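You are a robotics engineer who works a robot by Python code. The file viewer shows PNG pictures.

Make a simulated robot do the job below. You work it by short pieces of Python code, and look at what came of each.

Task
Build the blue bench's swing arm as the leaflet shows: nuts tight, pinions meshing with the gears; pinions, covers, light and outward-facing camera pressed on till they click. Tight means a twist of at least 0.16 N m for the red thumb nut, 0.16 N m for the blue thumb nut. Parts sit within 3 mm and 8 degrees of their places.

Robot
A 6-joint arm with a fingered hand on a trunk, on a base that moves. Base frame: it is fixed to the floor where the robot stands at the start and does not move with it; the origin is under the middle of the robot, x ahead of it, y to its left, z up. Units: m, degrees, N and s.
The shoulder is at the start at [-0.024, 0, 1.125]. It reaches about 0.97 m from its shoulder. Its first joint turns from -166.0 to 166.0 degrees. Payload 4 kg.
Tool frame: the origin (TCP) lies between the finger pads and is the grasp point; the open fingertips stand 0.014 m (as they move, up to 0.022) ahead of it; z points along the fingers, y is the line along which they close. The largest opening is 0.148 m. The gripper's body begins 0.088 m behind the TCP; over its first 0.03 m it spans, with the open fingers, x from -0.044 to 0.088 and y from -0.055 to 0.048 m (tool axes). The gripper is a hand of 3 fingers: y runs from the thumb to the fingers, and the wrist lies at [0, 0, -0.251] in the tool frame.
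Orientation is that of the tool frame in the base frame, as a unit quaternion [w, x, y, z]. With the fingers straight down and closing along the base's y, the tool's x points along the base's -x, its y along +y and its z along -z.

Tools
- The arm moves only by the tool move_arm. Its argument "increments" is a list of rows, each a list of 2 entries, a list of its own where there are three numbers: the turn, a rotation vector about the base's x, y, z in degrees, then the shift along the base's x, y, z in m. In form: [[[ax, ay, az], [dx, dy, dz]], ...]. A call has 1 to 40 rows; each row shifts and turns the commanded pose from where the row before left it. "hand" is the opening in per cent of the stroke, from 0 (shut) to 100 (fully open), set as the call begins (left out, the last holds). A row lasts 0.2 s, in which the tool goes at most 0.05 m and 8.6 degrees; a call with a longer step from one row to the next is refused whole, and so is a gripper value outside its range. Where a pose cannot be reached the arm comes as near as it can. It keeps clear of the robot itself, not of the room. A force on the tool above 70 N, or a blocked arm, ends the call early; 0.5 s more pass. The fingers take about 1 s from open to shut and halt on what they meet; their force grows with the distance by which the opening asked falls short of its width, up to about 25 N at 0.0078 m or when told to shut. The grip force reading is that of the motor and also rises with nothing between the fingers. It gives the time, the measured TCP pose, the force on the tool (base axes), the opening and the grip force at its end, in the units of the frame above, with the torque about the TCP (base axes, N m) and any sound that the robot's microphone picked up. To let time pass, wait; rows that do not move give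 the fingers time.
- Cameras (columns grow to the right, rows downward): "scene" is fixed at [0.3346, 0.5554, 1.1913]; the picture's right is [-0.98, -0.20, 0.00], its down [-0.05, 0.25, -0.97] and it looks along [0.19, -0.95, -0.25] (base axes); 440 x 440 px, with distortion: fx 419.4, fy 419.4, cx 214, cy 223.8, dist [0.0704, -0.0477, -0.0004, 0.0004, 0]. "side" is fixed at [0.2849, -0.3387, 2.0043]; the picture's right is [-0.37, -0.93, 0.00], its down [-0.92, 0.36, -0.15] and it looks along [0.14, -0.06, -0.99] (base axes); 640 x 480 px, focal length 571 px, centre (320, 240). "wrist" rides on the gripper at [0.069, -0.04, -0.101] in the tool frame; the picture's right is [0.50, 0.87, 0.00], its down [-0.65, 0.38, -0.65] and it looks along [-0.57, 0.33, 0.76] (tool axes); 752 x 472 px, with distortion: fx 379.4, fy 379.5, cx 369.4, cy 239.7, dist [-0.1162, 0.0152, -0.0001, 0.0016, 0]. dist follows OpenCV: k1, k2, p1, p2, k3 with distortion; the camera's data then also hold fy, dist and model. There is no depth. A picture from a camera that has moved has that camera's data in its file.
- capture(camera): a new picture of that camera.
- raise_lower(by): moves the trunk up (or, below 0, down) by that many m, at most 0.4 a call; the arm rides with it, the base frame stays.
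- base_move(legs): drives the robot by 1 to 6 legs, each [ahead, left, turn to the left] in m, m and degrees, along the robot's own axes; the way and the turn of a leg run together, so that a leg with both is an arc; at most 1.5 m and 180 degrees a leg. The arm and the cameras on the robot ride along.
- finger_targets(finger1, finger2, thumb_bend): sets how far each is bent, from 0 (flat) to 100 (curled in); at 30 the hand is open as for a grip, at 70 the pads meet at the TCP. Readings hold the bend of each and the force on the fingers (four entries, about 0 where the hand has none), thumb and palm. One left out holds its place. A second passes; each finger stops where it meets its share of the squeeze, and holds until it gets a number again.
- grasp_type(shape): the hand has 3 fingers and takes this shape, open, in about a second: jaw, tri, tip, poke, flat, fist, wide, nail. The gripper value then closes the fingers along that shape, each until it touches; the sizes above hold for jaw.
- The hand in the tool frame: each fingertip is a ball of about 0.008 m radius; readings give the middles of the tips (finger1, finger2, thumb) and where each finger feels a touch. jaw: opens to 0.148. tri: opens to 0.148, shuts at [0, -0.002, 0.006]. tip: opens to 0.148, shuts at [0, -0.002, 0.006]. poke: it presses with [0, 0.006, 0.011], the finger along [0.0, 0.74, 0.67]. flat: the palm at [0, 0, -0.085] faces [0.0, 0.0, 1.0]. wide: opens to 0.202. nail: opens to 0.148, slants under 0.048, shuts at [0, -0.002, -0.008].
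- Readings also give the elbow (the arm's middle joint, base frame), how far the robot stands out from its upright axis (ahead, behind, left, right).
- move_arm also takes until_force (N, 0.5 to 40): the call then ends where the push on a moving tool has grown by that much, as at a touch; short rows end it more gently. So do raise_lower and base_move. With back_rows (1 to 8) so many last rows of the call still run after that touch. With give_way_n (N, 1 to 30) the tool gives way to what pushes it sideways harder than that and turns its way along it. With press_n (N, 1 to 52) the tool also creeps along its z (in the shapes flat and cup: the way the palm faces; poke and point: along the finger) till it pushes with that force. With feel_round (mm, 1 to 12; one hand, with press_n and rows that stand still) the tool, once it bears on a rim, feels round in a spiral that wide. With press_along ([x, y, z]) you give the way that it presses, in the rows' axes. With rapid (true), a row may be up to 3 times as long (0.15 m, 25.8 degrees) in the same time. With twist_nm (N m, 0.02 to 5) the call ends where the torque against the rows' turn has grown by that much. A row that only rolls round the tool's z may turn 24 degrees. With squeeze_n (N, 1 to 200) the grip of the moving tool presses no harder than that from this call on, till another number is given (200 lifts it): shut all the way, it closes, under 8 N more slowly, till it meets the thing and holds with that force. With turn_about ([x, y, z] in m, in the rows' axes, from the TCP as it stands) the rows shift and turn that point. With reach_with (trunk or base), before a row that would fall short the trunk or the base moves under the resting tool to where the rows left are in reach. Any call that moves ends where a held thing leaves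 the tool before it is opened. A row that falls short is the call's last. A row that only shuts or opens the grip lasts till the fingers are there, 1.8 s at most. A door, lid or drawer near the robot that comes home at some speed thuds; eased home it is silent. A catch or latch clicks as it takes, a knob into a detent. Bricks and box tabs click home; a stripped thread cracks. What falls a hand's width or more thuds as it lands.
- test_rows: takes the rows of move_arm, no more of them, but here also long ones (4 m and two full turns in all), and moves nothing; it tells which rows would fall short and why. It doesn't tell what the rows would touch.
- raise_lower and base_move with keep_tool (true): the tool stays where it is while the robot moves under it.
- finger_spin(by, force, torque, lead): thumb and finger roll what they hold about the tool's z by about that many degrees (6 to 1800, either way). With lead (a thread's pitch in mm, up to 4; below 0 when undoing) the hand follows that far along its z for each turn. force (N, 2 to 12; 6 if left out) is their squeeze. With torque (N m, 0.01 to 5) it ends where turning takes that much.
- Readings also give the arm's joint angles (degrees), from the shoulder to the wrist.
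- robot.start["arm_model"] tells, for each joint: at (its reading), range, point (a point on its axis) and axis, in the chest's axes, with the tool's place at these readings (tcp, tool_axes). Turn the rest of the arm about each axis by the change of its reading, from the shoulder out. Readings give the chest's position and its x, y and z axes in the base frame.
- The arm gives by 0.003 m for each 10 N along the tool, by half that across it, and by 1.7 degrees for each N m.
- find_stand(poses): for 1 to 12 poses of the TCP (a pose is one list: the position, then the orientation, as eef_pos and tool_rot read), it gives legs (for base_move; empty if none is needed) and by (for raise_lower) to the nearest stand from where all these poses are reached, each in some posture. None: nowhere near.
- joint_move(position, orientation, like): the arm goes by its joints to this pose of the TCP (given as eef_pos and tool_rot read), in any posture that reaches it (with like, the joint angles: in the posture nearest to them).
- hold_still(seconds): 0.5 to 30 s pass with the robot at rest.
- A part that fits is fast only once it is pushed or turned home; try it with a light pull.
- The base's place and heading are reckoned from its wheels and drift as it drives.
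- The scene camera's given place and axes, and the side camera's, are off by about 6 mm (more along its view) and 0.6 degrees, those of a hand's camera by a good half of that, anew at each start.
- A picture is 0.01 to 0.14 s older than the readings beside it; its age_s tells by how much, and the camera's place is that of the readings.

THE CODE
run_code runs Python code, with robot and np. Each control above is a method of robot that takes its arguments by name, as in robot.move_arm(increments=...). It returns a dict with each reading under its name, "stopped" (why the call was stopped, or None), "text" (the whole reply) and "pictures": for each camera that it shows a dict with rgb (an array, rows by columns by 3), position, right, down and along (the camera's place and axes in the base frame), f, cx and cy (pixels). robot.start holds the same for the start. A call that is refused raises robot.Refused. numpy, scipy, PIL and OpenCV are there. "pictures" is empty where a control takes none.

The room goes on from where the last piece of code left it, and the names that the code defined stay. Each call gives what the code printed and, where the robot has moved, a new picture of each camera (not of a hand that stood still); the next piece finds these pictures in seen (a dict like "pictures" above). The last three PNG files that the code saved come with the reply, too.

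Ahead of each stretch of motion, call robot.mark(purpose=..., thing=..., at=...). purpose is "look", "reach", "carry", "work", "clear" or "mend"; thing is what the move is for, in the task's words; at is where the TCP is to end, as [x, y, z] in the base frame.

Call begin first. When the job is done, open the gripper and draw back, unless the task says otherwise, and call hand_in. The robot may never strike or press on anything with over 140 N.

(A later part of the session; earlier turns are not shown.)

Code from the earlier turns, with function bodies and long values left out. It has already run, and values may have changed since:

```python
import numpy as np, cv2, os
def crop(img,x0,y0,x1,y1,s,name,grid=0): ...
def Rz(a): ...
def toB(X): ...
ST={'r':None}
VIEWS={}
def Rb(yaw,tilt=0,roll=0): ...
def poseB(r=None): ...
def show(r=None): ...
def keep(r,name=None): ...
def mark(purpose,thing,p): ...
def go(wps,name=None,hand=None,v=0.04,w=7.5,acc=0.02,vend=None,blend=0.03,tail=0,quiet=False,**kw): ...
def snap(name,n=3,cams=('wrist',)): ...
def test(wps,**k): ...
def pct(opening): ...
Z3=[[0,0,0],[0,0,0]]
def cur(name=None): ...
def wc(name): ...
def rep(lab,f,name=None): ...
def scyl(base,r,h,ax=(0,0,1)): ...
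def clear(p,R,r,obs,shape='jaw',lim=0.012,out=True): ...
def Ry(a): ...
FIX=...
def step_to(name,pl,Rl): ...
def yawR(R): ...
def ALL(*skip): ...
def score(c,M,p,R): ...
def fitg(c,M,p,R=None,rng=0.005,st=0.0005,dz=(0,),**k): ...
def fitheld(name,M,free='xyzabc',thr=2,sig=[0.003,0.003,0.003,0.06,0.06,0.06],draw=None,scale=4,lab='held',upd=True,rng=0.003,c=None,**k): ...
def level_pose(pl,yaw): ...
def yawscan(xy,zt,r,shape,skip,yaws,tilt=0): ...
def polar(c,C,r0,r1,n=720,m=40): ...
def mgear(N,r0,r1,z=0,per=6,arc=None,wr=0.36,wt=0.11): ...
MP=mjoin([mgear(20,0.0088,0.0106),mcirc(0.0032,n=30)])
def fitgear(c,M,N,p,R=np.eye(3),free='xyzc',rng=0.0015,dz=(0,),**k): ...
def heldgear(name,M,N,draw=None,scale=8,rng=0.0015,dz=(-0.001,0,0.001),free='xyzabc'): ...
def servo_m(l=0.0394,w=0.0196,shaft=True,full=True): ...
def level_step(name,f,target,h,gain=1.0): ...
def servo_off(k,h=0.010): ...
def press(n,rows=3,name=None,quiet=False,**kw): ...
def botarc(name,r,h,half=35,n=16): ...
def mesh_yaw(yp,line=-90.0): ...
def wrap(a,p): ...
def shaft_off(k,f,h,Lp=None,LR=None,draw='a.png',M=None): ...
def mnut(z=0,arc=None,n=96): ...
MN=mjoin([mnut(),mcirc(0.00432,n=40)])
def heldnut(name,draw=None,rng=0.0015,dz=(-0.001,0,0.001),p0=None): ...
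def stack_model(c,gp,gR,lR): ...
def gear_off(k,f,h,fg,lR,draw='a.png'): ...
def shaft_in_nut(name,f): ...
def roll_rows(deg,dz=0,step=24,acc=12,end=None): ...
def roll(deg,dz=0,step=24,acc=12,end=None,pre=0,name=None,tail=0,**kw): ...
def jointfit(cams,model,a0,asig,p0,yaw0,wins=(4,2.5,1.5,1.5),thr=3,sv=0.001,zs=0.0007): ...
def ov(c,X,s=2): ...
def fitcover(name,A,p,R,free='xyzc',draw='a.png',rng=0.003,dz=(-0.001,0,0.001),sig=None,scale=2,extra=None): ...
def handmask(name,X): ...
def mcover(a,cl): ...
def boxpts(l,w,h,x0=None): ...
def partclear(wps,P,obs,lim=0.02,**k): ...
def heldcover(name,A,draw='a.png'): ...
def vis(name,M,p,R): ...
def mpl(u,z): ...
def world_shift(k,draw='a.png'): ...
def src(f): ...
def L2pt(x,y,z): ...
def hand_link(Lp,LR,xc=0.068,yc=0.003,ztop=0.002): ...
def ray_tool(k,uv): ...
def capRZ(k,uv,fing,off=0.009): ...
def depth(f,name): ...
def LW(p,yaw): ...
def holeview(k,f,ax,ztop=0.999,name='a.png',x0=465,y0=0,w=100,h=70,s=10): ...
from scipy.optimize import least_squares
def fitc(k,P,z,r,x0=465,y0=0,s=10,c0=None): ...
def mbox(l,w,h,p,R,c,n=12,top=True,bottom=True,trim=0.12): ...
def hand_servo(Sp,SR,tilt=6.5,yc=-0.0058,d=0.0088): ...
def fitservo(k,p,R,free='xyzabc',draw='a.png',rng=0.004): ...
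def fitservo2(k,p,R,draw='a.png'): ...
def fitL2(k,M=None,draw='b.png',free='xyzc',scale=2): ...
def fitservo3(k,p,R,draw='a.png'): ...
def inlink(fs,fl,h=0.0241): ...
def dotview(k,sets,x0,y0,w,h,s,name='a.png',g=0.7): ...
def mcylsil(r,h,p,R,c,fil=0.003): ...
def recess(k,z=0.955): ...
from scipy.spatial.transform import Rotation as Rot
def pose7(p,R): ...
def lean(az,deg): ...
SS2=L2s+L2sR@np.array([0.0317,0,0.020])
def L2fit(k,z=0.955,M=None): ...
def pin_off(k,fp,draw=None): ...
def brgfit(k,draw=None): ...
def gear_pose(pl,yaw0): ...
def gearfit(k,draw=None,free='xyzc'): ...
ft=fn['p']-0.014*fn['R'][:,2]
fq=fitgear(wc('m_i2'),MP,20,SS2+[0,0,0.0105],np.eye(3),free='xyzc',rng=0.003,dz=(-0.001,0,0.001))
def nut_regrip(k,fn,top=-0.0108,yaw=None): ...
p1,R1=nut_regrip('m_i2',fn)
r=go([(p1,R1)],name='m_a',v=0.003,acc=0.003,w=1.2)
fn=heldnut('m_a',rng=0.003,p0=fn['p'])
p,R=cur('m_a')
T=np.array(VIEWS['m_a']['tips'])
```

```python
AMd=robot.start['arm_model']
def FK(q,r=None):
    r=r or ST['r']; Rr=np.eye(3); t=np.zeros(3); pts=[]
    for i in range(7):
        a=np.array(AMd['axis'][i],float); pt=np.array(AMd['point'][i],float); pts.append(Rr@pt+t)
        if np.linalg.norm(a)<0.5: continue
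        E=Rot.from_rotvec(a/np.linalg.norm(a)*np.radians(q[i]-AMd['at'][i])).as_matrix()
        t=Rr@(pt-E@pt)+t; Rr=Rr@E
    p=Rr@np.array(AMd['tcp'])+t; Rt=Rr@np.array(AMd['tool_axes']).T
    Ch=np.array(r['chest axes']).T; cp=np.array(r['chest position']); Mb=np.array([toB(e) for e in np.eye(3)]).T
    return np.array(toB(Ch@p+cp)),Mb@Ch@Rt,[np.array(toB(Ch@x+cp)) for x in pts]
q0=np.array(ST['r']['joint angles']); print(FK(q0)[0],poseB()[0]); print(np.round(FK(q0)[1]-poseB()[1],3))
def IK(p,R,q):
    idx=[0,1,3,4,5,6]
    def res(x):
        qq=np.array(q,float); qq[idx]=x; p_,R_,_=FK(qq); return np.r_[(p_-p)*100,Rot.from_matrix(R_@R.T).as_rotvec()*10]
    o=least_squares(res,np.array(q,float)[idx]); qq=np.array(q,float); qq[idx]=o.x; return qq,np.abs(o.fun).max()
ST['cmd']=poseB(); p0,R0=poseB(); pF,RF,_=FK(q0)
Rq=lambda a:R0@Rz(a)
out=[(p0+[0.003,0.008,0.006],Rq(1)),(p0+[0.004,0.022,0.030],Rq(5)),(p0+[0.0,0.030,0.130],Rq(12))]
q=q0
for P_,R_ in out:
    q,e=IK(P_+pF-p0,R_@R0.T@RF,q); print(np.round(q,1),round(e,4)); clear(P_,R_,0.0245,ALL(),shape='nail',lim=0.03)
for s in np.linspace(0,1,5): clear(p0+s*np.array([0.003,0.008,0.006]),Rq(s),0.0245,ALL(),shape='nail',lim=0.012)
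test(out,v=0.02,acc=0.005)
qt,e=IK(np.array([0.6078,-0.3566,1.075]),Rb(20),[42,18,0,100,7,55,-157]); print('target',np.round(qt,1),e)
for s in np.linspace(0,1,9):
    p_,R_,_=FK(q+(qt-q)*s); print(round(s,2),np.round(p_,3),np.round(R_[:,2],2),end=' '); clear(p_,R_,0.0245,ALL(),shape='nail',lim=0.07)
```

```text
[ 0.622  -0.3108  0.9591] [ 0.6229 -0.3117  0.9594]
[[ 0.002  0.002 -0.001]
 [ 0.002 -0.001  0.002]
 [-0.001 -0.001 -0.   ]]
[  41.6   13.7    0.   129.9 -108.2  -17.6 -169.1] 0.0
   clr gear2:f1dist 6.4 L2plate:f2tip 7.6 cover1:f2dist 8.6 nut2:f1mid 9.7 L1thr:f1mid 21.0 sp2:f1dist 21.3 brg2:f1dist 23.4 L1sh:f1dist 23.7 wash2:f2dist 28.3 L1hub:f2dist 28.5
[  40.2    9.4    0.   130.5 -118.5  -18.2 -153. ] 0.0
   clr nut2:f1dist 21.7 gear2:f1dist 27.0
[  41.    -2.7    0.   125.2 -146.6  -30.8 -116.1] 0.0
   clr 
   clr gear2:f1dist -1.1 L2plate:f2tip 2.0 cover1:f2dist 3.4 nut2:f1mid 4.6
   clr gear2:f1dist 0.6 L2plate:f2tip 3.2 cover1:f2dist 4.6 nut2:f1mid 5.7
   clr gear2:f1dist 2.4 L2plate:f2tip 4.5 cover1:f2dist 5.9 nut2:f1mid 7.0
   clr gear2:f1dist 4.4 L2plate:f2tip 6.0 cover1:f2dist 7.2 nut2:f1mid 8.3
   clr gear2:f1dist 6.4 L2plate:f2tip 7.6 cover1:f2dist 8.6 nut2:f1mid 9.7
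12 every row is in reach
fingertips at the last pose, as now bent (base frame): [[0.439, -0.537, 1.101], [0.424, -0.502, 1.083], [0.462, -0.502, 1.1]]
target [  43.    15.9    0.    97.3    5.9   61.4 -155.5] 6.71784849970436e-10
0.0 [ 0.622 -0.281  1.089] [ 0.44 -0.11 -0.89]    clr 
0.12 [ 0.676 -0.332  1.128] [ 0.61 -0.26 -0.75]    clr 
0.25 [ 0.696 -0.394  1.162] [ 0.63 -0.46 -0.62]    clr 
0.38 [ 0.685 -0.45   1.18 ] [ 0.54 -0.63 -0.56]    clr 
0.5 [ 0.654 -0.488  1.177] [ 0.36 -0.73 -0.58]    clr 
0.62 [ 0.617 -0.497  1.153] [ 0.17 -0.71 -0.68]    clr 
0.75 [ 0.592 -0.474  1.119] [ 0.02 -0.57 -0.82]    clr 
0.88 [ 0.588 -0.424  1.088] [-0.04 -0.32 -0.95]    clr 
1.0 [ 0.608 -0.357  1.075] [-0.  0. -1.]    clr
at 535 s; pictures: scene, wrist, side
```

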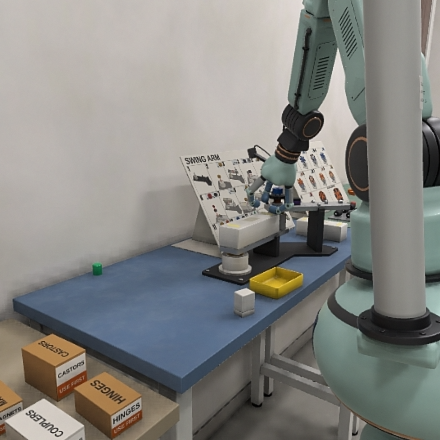

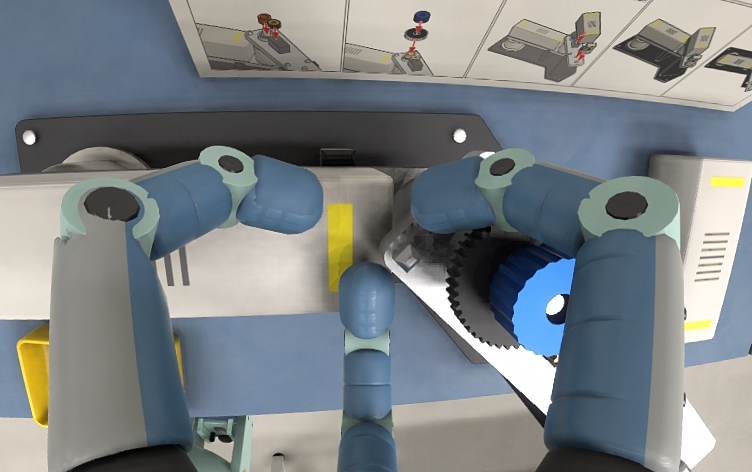

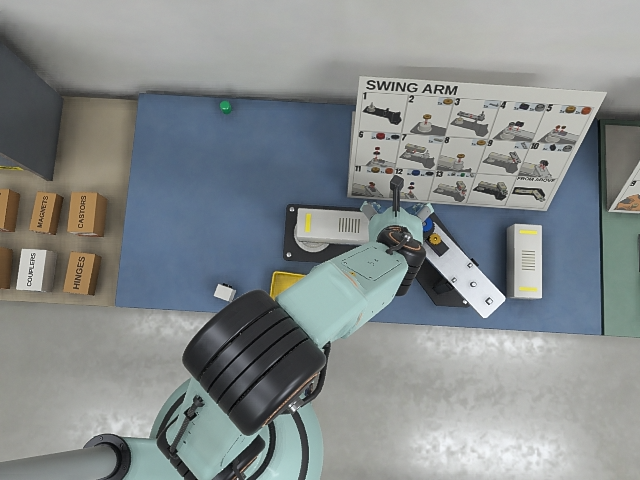

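```python
mark('mend','blue thumb nut',out[-1][0])
r=go(out[:2],name='x1',until_force=3,v=0.01,acc=0.004,w=2)
if not r['stopped']:
    r=go(out[2:],name='x2',v=0.03,acc=0.01,w=3)
print(r['text'][:200])
```

```text
t 537.4 p [ 0.6254 -0.2877  0.9872] yaw 150.1 z [ 0.452 -0.117 -0.884] F [-0.5 -1.2  0.4] M [ 0.03 -0.01  0.02] open 0.0329 gf 0.0 stop None
   ff [0.0, 0.1, 0.0, 0.1, 0.0, 0.1] tips [[0.0213, 0.0114, -0.0077], [-0.0207, 0.0117, -0.0077], [0.0006, -0.0246, -0.0095]] q [40.4, 9.4, 0.0, 131.4, -114.2, -17.7, -158.1]
   > joints allow a turn about the tool's z of: [330.0, -10.0]
   read-cmd mm [-1.4  1.9 -2.2]
t 539.1 p [ 0.6208 -0.2807  1.0884] yaw 143.3 z [ 0.451 -0.118 -0.885] F [-0.4 -1.1 -0.4] M [ 0.02  0.03 -0.03] open 0.0328 gf 0.0 stop None
   ff [0.1, 0.0, 0.0, 0.1, 0.0, 0.1] tips [[0.0213, 0.0114, -0.0077], [-0.0207, 0.0117, -0.0077], [0.0006, -0.0246, -0.0095]] q [41.2, -3.0, 0.0, 126.2, -145.3, -29.8, -117.7]
   > joints allow a turn about the tool's z of: [290.0, -50.0]
   read-cmd mm [-2.   0.9 -1. ]
t: 539.1
eef_pos: [0.4446, -0.5163, 1.0884]
tool_rot: [0.031, 0.822, -0.516, 0.238]
wrist_force: [-0.8, -0.8, -0.4]
moment: [0.03, 0.02, -0.03]
opening: 0.0328
gripper_force: 0.0
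shape: nail
bend: [66
at 539 s; pictures: scene, wrist, side
```

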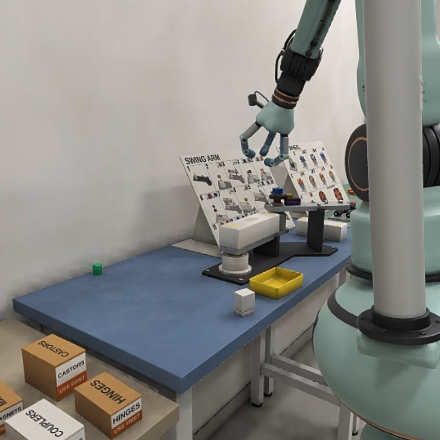

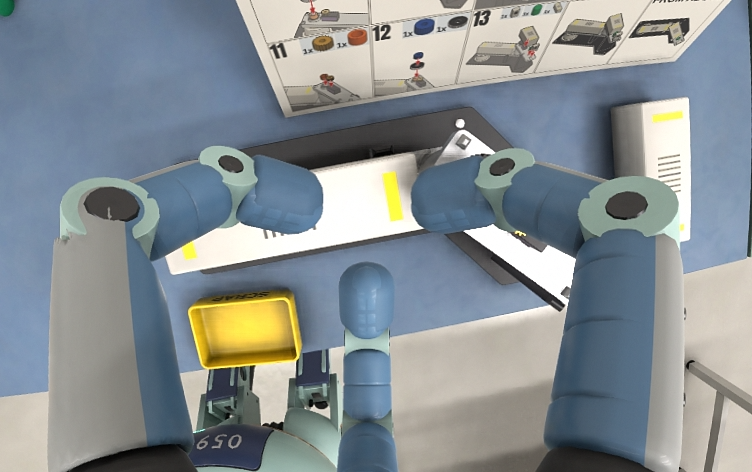

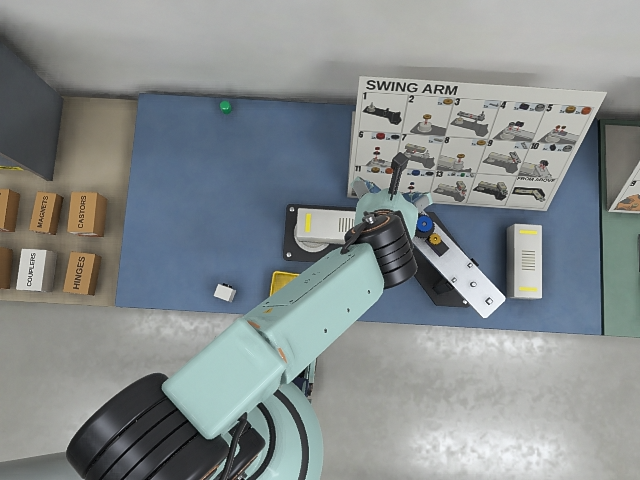

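```python
q=np.array(ST['r']['joint angles'])
Pt=np.array([0.6078,-0.3566,1.075]); Rt=Rb(20)
ok=True
for s in np.linspace(0,1,13):
    p_,R_,_=FK(q+(qt-q)*s); print(round(s,2),np.round(p_,3),end=' '); clear(p_,R_,0.0245,ALL(),shape='nail',lim=0.06)
P7=pose7(Pt,Rt)
mark('mend','blue thumb nut',Pt)
r=robot.joint_move(position=P7[:3],orientation=P7[3:],like=[float(x) for x in qt]); keep(r); show(r)
ST['cmd']=(Pt,Rt); snap('x3'); print(poseB()[0]-Pt)
```

```text
0.0 [ 0.62  -0.281  1.087]    clr 
0.08 [ 0.658 -0.315  1.113]    clr 
0.17 [ 0.682 -0.354  1.138]    clr 
0.25 [ 0.691 -0.395  1.159]    clr 
0.33 [ 0.686 -0.434  1.173]    clr 
0.42 [ 0.67  -0.465  1.178]    clr 
0.5 [ 0.648 -0.487  1.174]    clr 
0.58 [ 0.625 -0.496  1.16 ]    clr 
0.67 [ 0.604 -0.491  1.14 ]    clr 
0.75 [ 0.59  -0.472  1.118]    clr 
0.83 [ 0.585 -0.442  1.096]    clr 
0.92 [ 0.591 -0.402  1.081]    clr 
1.0 [ 0.608 -0.357  1.075]    clr 
t 542.6 p [ 0.6076 -0.3559  1.0751] yaw 20.0 z [ 0.002 -0.006 -1.   ] F [0.2 0.2 0.1] M [ 0.01 -0.04 -0.01] open 0.0328 gf 0.1 stop None
   ff [0.0, 0.1, 0.0, 0.1, 0.2, 0.0] tips [[0.0213, 0.0114, -0.0077], [-0.0207, 0.0117, -0.0077], [0.0006, -0.0246, -0.0095]] q [43.0, 15.7, 0.0, 97.7, 5.8, 61.0, -155.5]
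[-0.0002  0.0007  0.0001]
at 543 s; pictures: scene, wrist, side
```

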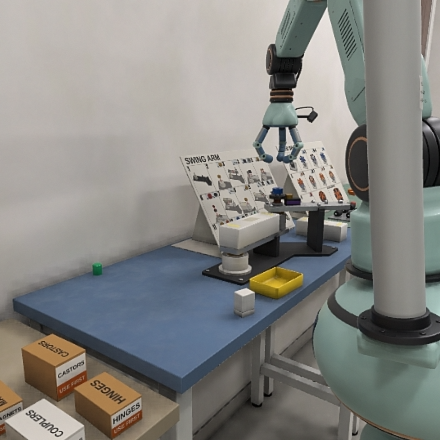

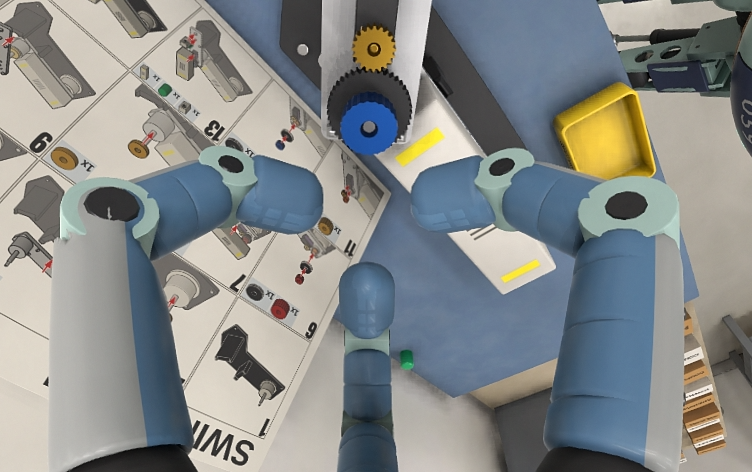

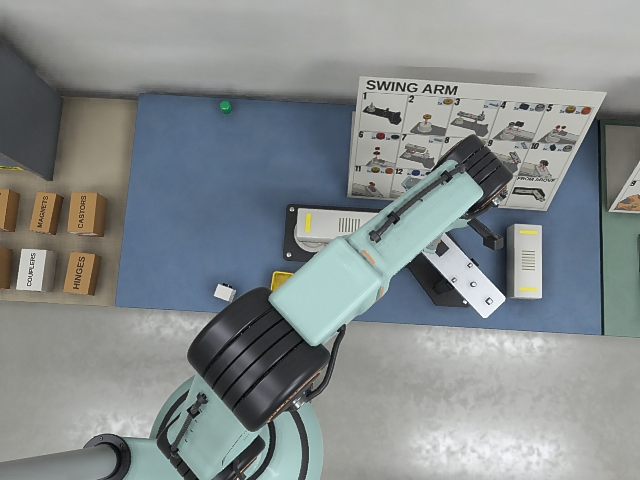

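```python
c=wc('x3')
fn=fitgear(c,MN,24,np.array([0.6078,-0.3563,1.0026]),np.eye(3),free='xyzc',rng=0.003,dz=(-0.001,0,0.001),draw='a.png',scale=6); rep('nut',fn,'x3')
fg=gearfit('x3'); fq=fitgear(c,MP,20,SS2+[0,0,0.0105],np.eye(3),free='xyzc',rng=0.003,dz=(-0.001,0,0.001)); rep('pinion',fq)
print(np.hypot(*(fq['p']-fg['p'])[:2]))
crop(c['rgb'],300,0,450,170,6,'b.png')
def yawH(R): return (yawR(R)-180+180)%360-180
print(yawH(cur('x3')[1]))
```

```text
nut p [ 0.6066 -0.3565  1.0027] yaw -6.70 n [0. 0. 1.] q 0.91 rms 0.23 tool mm [ 0.11  0.53 72.22]
   gear p [ 0.6059 -0.357   0.984 ] yaw 1.40 n [0. 0. 1.] q 0.58 rms 0.34
   pinion p [ 0.5837 -0.3803  0.9862] yaw -5.17 n [0. 0. 1.] q 0.95 rms 0.24
0.03224561805087876
20.125710118889344
at 543 s; pictures: a.png, b.png
```

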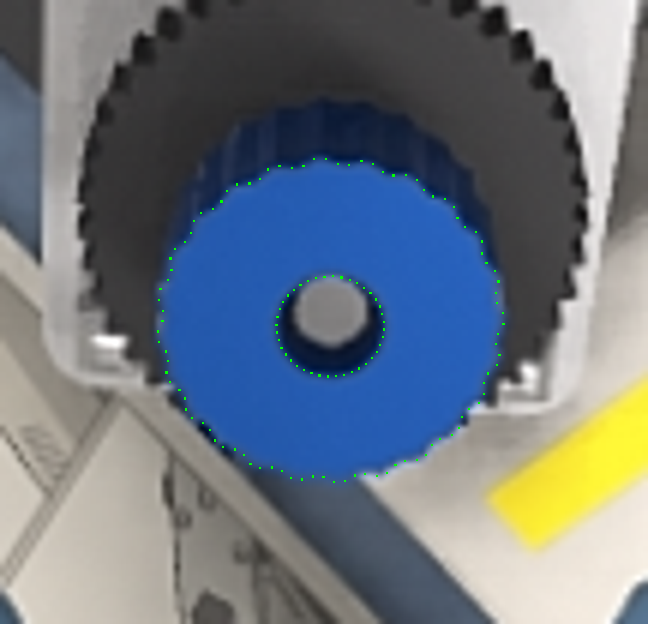

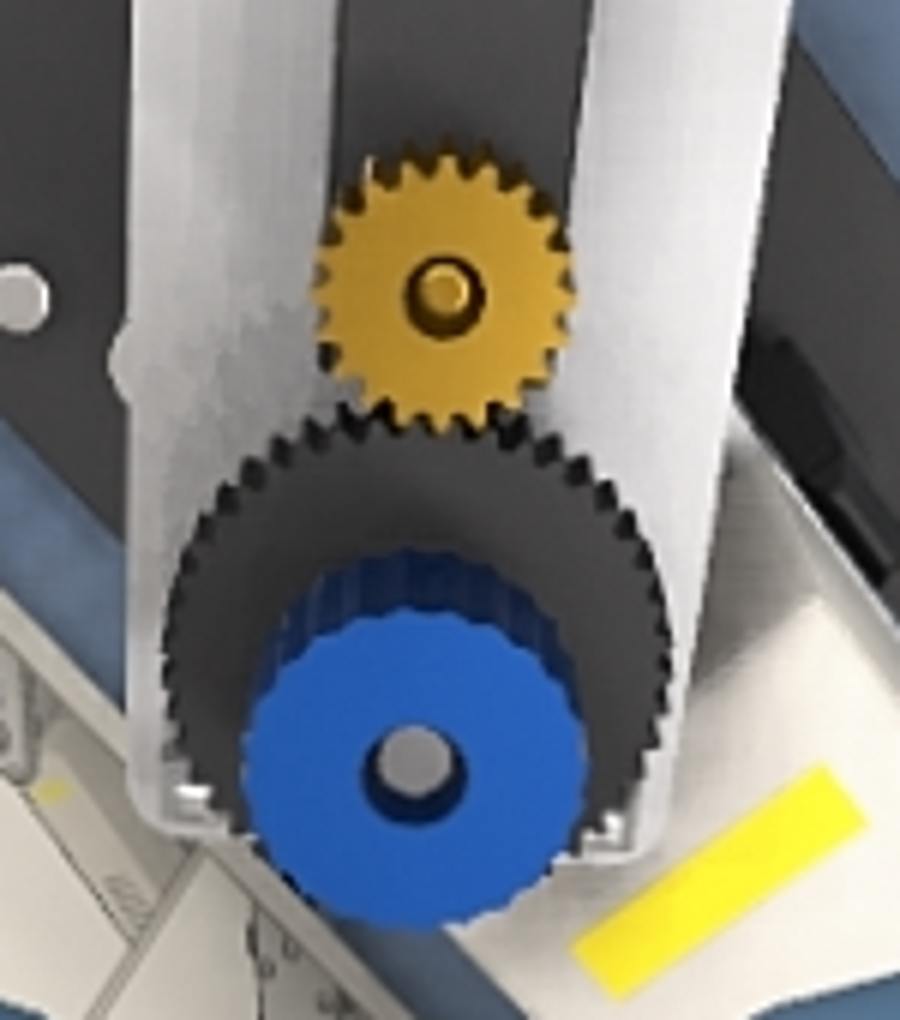

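```python
_go=go
def go(wps,maxrot=None,**k):
    Rp=ST['cmd'][1]; tot=0
    for P_,R_ in wps:
        if R_ is not None: tot+=np.degrees(Rot.from_matrix(R_@Rp.T).magnitude()); Rp=R_
    assert tot<=(maxrot or 12), 'turn of %.0f degrees not allowed'%tot
    return _go(wps,**k)
def nut_regrip(k,fn,top=-0.0108,yaw=None):
    p0,R0=cur(k); pc,Rcmd=ST['cmd']; Rg=Rb(yawH(R0) if yaw is None else yaw)
    g=fn['p']-Rg@np.array([0,0,top]); return pc+(g-p0),Rg@R0.T@Rcmd
p1,R1=nut_regrip('x3',fn,yaw=22); print((p1-ST['cmd'][0])*1000)
mark('reach','blue thumb nut',p1)
r=go([(p1+[0,0,0.03],R1),(p1,R1)],name='m_a',hand=pct(0.035),until_force=3,v=0.02,acc=0.01)
fn=heldnut('m_a',rng=0.003,p0=fn['p'],draw='a.png')
```

```text
[ -0.1984   0.1233 -83.0183]
t 546.3 p [ 0.6083 -0.3564  0.9919] yaw 21.5 z [-0.007  0.006 -1.   ] F [0.  0.7 0.1] M [-0.01  0.    0.  ] open 0.0343 gf 0.0 stop None
   ff [0.0, 0.1, 0.0, 0.1, 0.1, 0.0] tips [[0.0216, 0.0129, -0.0084], [-0.022, 0.0132, -0.0078], [-0.0002, -0.0256, -0.0082]] q [42.1, 22.0, 0.0, 102.8, 6.6, 50.1, -157.6]
   > joints allow a turn about the tool's z of: [330.0, -10.0]
   read-cmd mm [ 0.7  0.1 -0.1]
   nut p [ 0.6073 -0.3564  1.002 ] yaw -6.85 n [ 0.    -0.002  1.   ] q 0.96 rms 0.23 tool mm [  0.15   0.33 -10.09]
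at 546 s; pictures: scene, wrist, side, a.png
```

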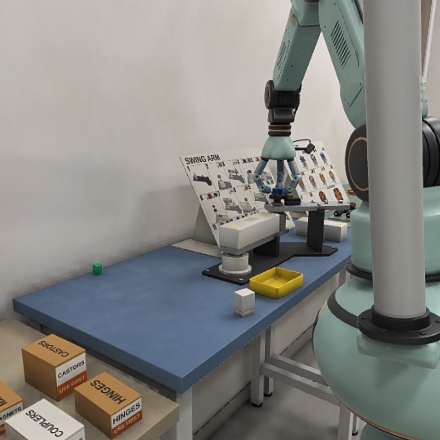

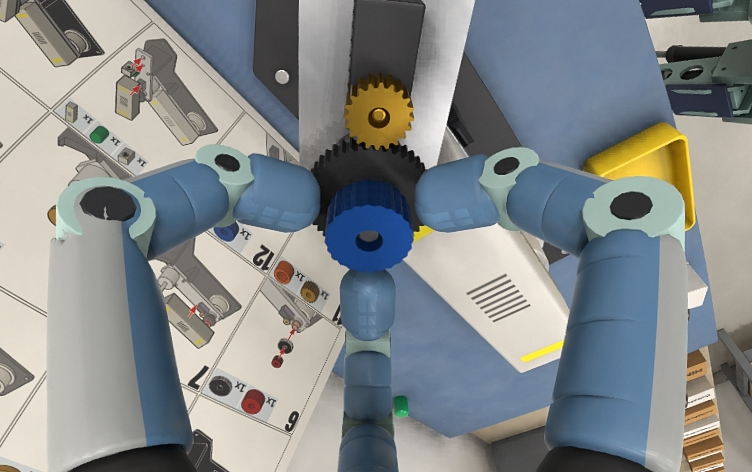

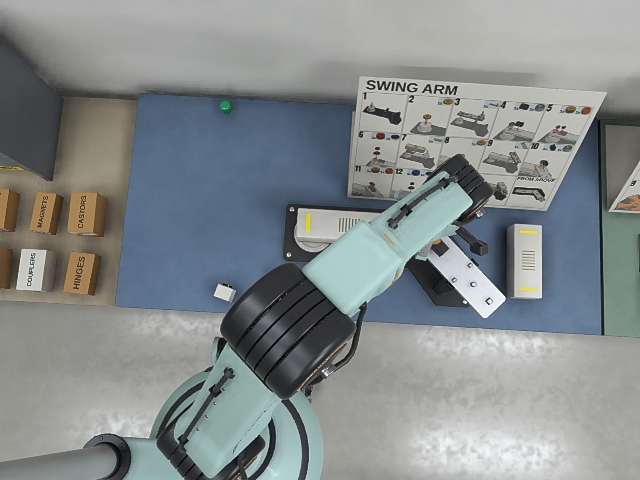

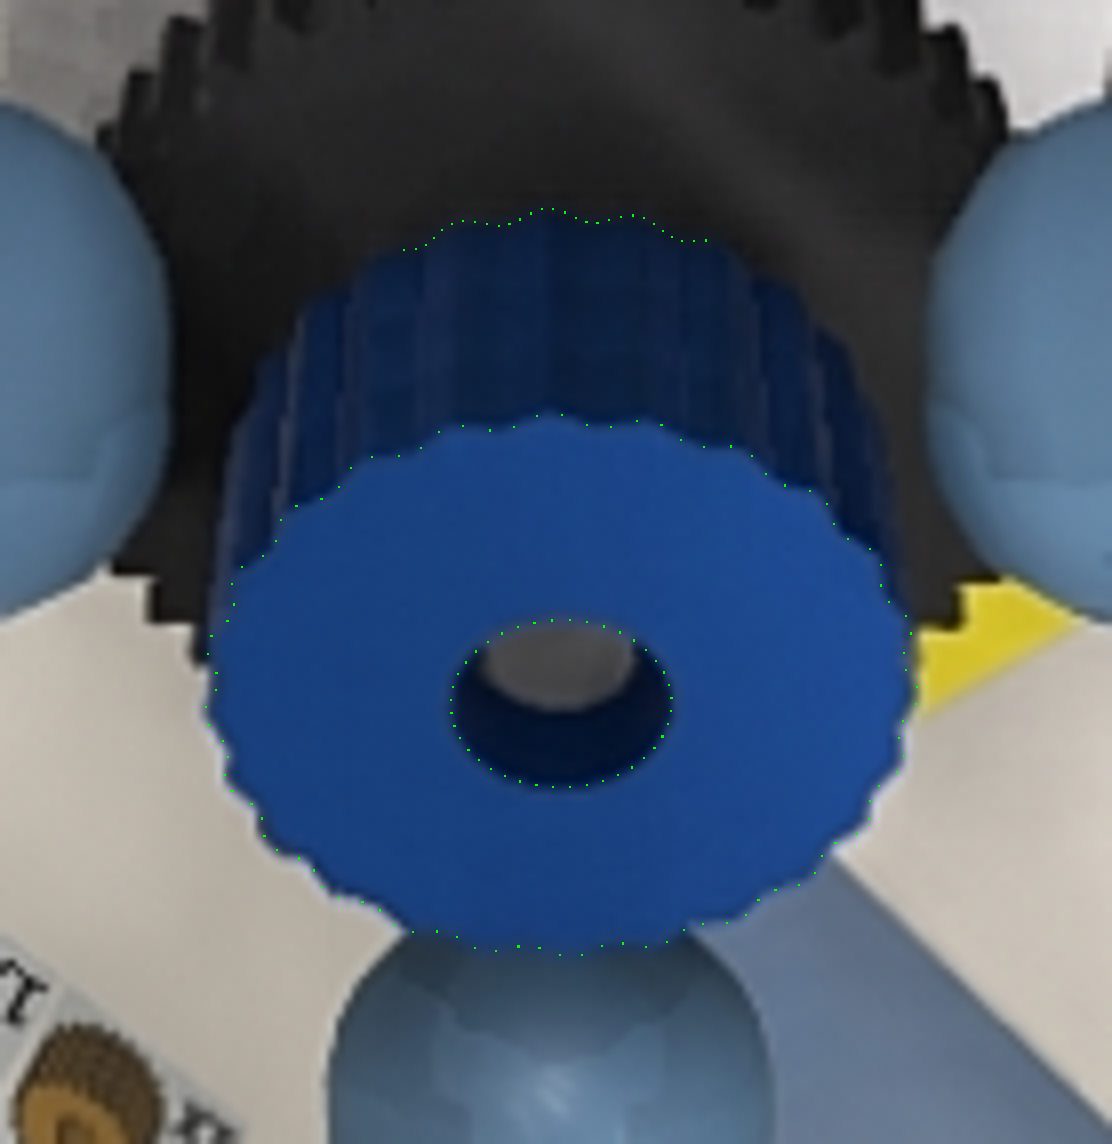

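```python
mark('work','blue thumb nut',[0.6078,-0.3566,0.9865])
def fwd(deg,dz,name,sink=0.0,sq=6,tw=0.07):
    pre=[[[0,0,0],[0,0,-sink]],Z3,Z3,Z3,Z3] if sink else [Z3,Z3]
    assert deg<=ST['r']["joints allow a turn about the tool's z of"][0]-5
    r=robot.move_arm(increments=pre+roll_rows(deg,dz),hand=0,squeeze_n=sq,twist_nm=tw); keep(r); show(r)
    if r['stopped']: ST['cmd']=poseB(r)
    else: ST['cmd']=(ST['cmd'][0]+[0,0,dz-sink],Rz(-deg)@ST['cmd'][1])
    snap(name); return r
def back(deg,dz,name):
    assert -deg>=ST['r']["joints allow a turn about the tool's z of"][1]+5
    return roll(-deg,dz,pre=1,name=name,hand=pct(0.033))
def nutstate(k,z,draw='a.png'):
    f=heldnut(k,rng=0.002,p0=np.array([0.6075,-0.3564,z]),draw=draw); print('   shaft tip rel. nut top',round(shaft_in_nut(k,f),1)); return f
r=fwd(315,-0.0012,'m_b',sink=0.0012)
fn=nutstate('m_b',1.001)
```

```text
t 550.7 p [ 0.6079 -0.3566  0.9902] yaw 66.8 z [ 0.001  0.001 -1.   ] F [-2.2 -0.8  1.1] M [-0.   -0.01  0.07] open 0.0243 gf 5.6 stop None
   ff [4.2, 4.0, 0.0, 0.0, 2.7, 0.1] tips [[0.0164, 0.0089, -0.0084], [-0.018, 0.0091, -0.0092], [-0.0004, -0.0195, -0.0094]] q [42.2, 22.1, 0.0, 103.3, 6.9, 49.4, 156.8]
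   > touch: [[0.0124, 0.0055, -0.0081], [-0.0119, 0.0049, -0.0091], [0.0, -0.0142, -0.0086]]
   > joints allow a turn about the tool's z of: [10.0, -330.0]
   nut p [ 0.6074 -0.3558  1.0018] yaw -3.01 n [ 0.005 -0.003  1.   ] q 0.90 rms 0.22 tool mm [ -0.66  -0.72 -11.92]
   shaft tip rel. nut top -2.1
at 551 s; pictures: scene, wrist, side, a.png
```

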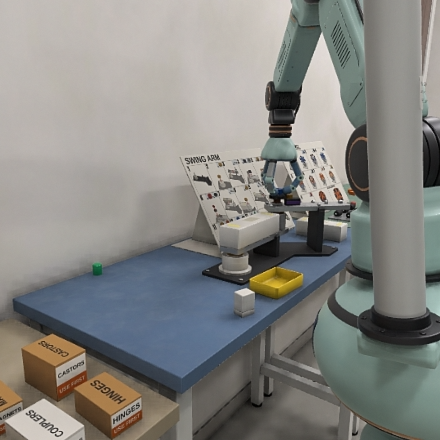

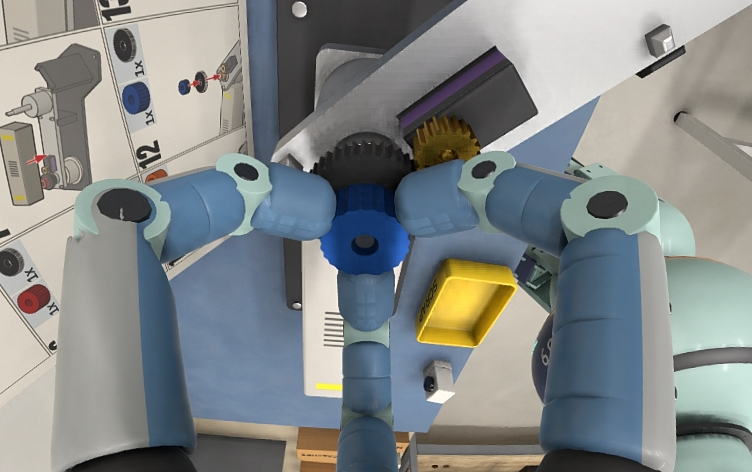

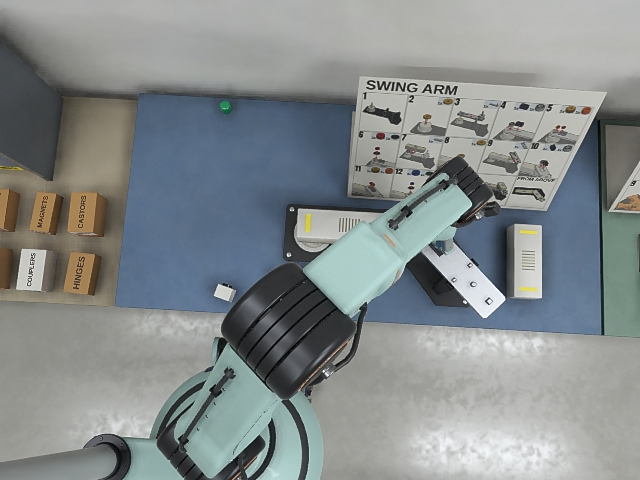

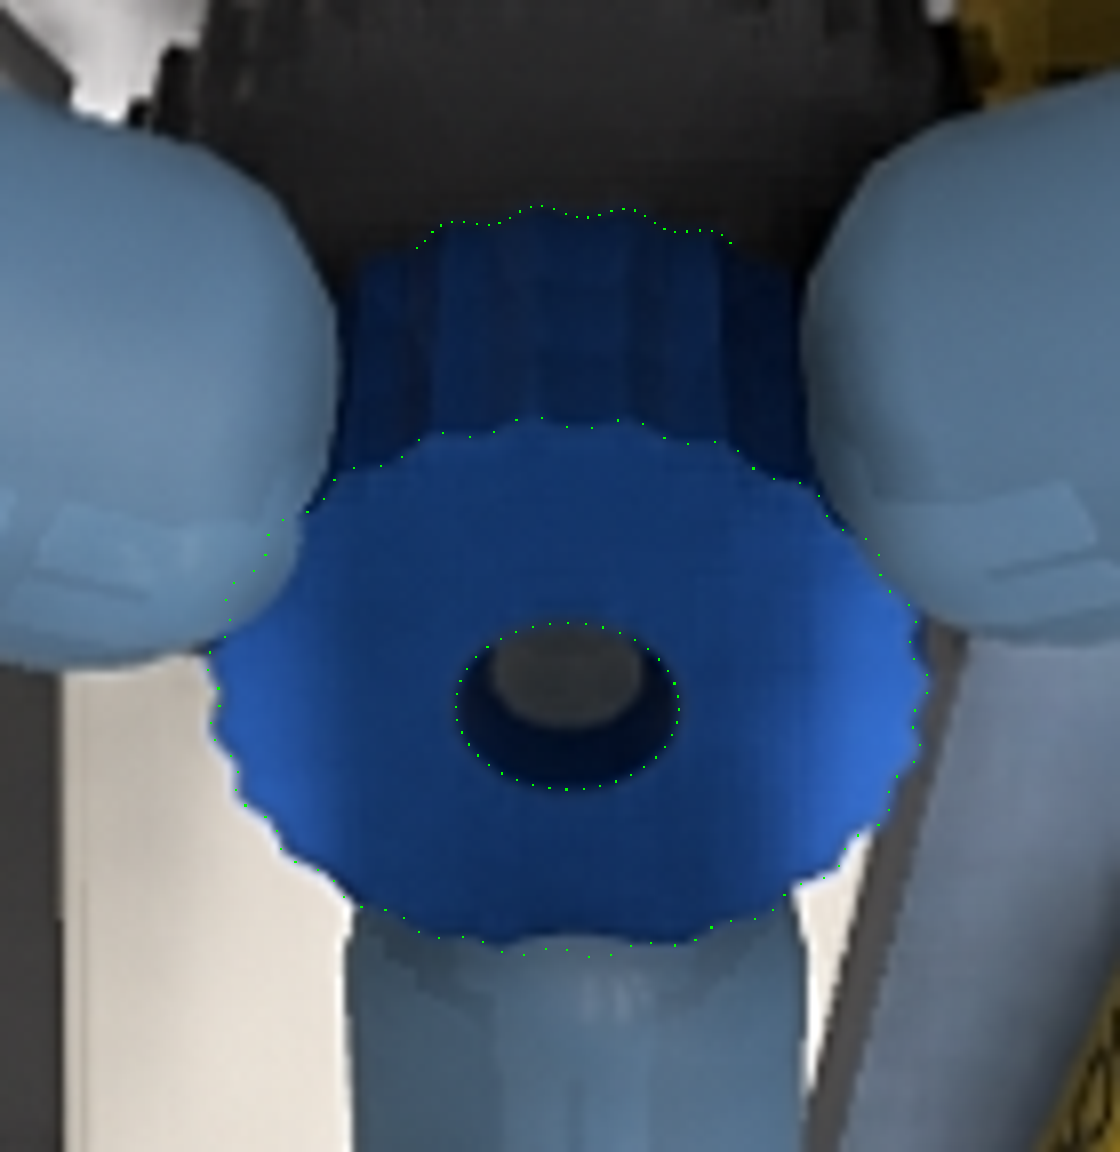

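```python
r=back(315,0.0004,'m_c'); fn=nutstate('m_c',1.001,None)
r=fwd(315,-0.0011,'m_d'); fn=nutstate('m_d',1.000,None)
if not r['stopped']:
    p,R=cur('m_d'); top=(R.T@(fn['p']-p))[2]
    r=back(315,float(np.clip(-0.0110-top,-0.001,0.001)),'m_e'); fn=nutstate('m_e',1.000,None)
    r=fwd(315,-0.0011,'m_f'); fn=nutstate('m_f',0.999)
```

```text
t 554.9 p [ 0.6074 -0.3559  0.989 ] yaw 22.1 z [-0.004  0.005 -1.   ] F [-0.4  0.1 -0.1] M [ 0.04 -0.01 -0.02] open 0.0322 gf 0.0 stop None
   ff [0.0, 0.0, 0.0, 0.1, 0.0, 0.0] tips [[0.0208, 0.0119, -0.008], [-0.021, 0.0115, -0.0084], [-0.0005, -0.024, -0.008]] q [42.1, 22.3, 0.0, 103.0, 6.7, 49.6, -158.2]
   > joints allow a turn about the tool's z of: [330.0, -10.0]
   nut p [ 0.6089 -0.3559  1.0016] yaw -3.14 n [-0.002 -0.002  1.   ] q 0.96 rms 0.21 tool mm [ -0.33   0.2  -12.09]
   shaft tip rel. nut top -2.1
t 559.0 p [ 0.6071 -0.3563  0.9881] yaw 66.7 z [-0.002  0.007 -1.   ] F [-3.1  1.9  0.4] M [-0.04  0.    0.01] open 0.0248 gf 5.7 stop None
   ff [3.0, 3.5, 0.1, 0.1, 2.3, 0.0] tips [[0.0171, 0.009, -0.0085], [-0.0175, 0.0092, -0.0097], [0.0005, -0.02, -0.0094]] q [42.1, 22.4, 0.0, 103.1, 6.8, 49.4, 157.2]
   > touch: [[0.0133, 0.0049, -0.0092], [-0.0128, 0.0054, -0.0086], [0.0, -0.0125, -0.0096]]
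   > joints allow a turn about the tool's z of: [10.0, -330.0]
   nut p [ 0.6084 -0.3556  0.9994] yaw -0.32 n [ 0.004 -0.004  1.   ] q 0.92 rms 0.24 tool mm [ -0.62  -0.57 -12.47]
   shaft tip rel. nut top -1.1
t 563.4 p [ 0.6074 -0.3563  0.9899] yaw 22.3 z [-0.003  0.007 -1.   ] F [-0.8 -0.   0. ] M [0.   0.02 0.03] open 0.0322 gf 0.1 stop None
   ff [0.0, 0.0, 0.0, 0.1, 0.1, 0.0] tips [[0.0209, 0.0115, -0.0079], [-0.0216, 0.0109, -0.0073], [0.0002, -0.0232, -0.0087]] q [42.2, 22.3, 0.0, 103.0, 7.0, 49.7, -158.6]
   > joints allow a turn about the tool's z of: [330.0, -10.0]
   nut p [ 0.6087 -0.3557  0.9998] yaw -0.33 n [-0.002 -0.003  1.   ] q 0.90 rms 0.22 tool mm [ -0.81   0.16 -10.71]
   shaft tip rel. nut top -1.1
t 567.4 p [ 0.6079 -0.3568  0.9887] yaw 66.8 z [-0.003  0.006 -1.   ] F [-1.3 -0.4  0.2] M [-0.01 -0.    0.04] open 0.0244 gf 5.8 stop None
   ff [3.5, 4.3, 0.0, 0.0, 3.7, 0.1] tips [[0.0173, 0.0091, -0.0084], [-0.0175, 0.0092, -0.0091], [0.0, -0.0199, -0.0089]] q [42.1, 22.4, 0.0, 103.2, 6.9, 49.4, 156.9]
   > touch: [[0.0126, 0.005, -0.0086], [-0.0118, 0.0053, -0.0092], [0.0004, -0.014, -0.0088]]
   > joints allow a turn about the tool's z of: [10.0, -330.0]
   nut p [ 0.608  -0.3558  0.9987] yaw 2.12 n [ 0.004 -0.002  1.   ] q 0.93 rms 0.24 tool mm [ -0.39  -0.58 -11.35]
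   shaft tip rel. nut top 0.1
at 567 s; pictures: scene, wrist, side, a.png
```

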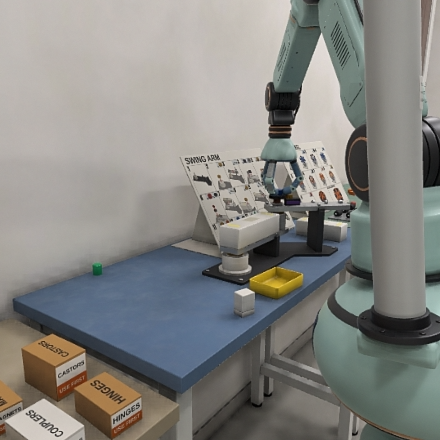

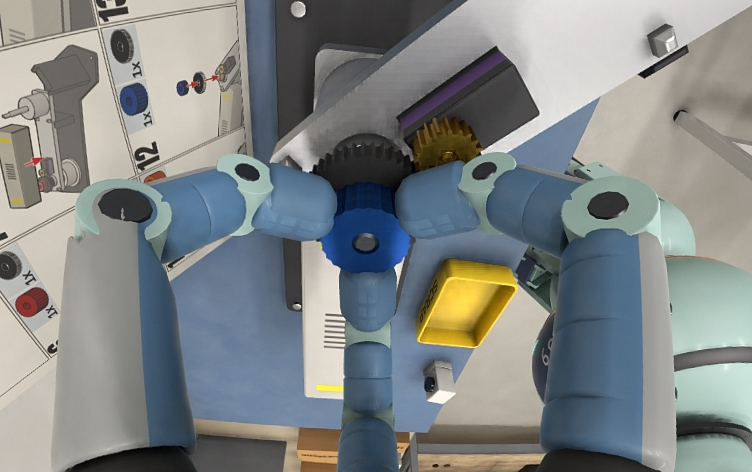

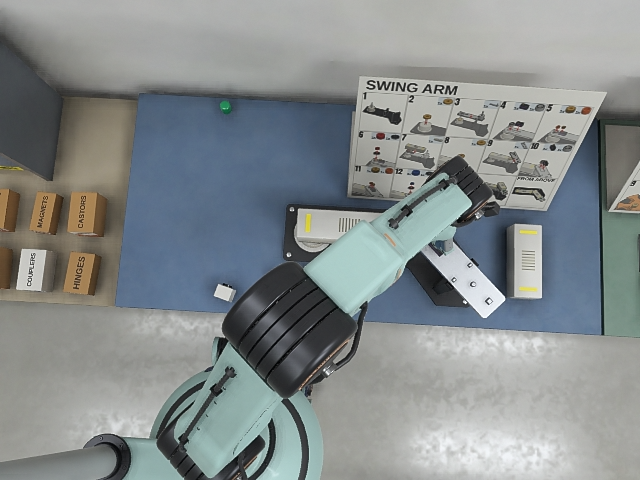

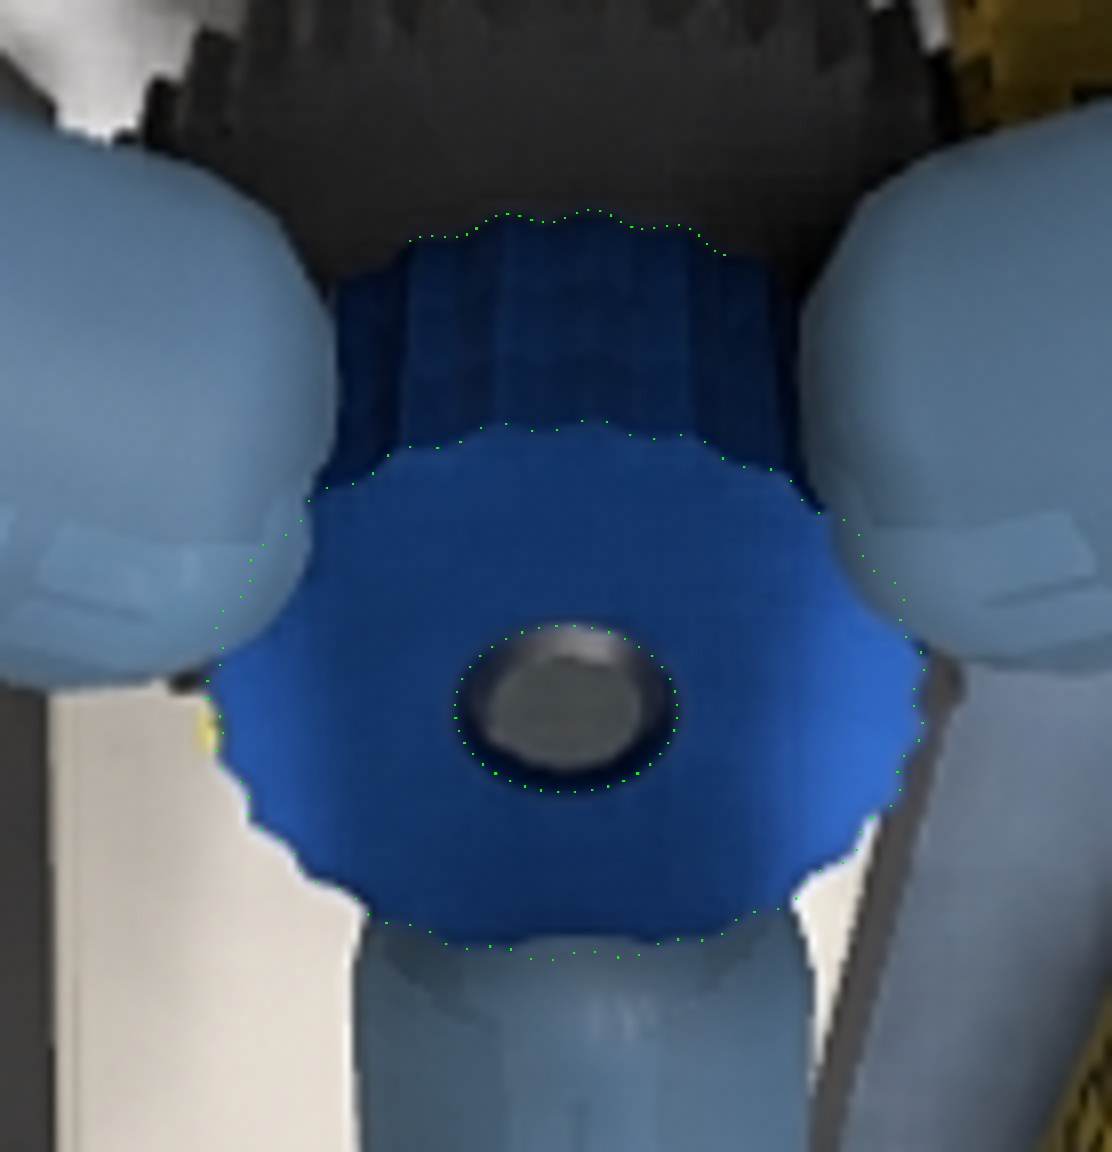

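```python
for k in ['n14','n17']:
    p_,R_=cur(k); f_=fitgear(wc(k),MN,24,p_+R_@np.array([0,0,-0.0108]),np.eye(3),free='xyzc',rng=0.003,dz=(-0.001,0,0.001)); print(k,'red nut: shaft tip',round(shaft_in_nut(k,f_),1),np.round(f_['p'],4))
r=back(315,0.0002,'m_g'); fn=nutstate('m_g',0.9987,None)
r=fwd(315,-0.0010,'m_j'); fn=nutstate('m_j',0.9977)
```

```text
n14 red nut: shaft tip 1.3 [ 0.6068 -0.1557  0.9329]
n17 red nut: shaft tip 1.3 [ 0.6062 -0.1551  0.9327]
t 571.8 p [ 0.608  -0.3568  0.9891] yaw 21.8 z [ 0.     0.009 -1.   ] F [ 0.   0.1 -0.5] M [-0.02 -0.03 -0.01] open 0.0332 gf 0.0 stop None
   ff [0.1, 0.0, 0.0, 0.0, 0.1, 0.0] tips [[0.0211, 0.0116, -0.0076], [-0.021, 0.0123, -0.009], [0.0001, -0.0241, -0.0079]] q [42.2, 22.3, 0.0, 103.2, 7.2, 49.3, -158.4]
   > joints allow a turn about the tool's z of: [330.0, -10.0]
   nut p [ 0.6079 -0.3556  0.9991] yaw 2.13 n [-0.001 -0.003  1.   ] q 0.98 rms 0.19 tool mm [ -0.68  -0.43 -10.95]
   shaft tip rel. nut top -0.0
t 575.9 p [ 0.6075 -0.3568  0.9864] yaw 66.6 z [-0.008 -0.    -1.   ] F [-0.6  0.8  0.2] M [-0.02 -0.02  0.07] open 0.0231 gf 5.8 stop None
   ff [3.5, 5.5, 0.0, 0.1, 3.8, 0.0] tips [[0.0157, 0.0098, -0.0086], [-0.0158, 0.0094, -0.0082], [0.0003, -0.0201, -0.0099]] q [42.0, 22.5, 0.0, 103.2, 6.4, 49.2, 157.4]
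   > touch: [[0.0108, 0.0062, -0.0072], [-0.0129, 0.0064, -0.0084], [0.0002, -0.0137, -0.0094]]
   > joints allow a turn about the tool's z of: [10.0, -330.0]
   nut p [ 0.6087 -0.3545  0.9981] yaw 2.78 n [ 0.002 -0.003  1.   ] q 0.82 rms 0.27 tool mm [ -0.83  -0.45 -11.45]
   shaft tip rel. nut top 1.1
at 576 s; pictures: scene, wrist, side, a.png
```

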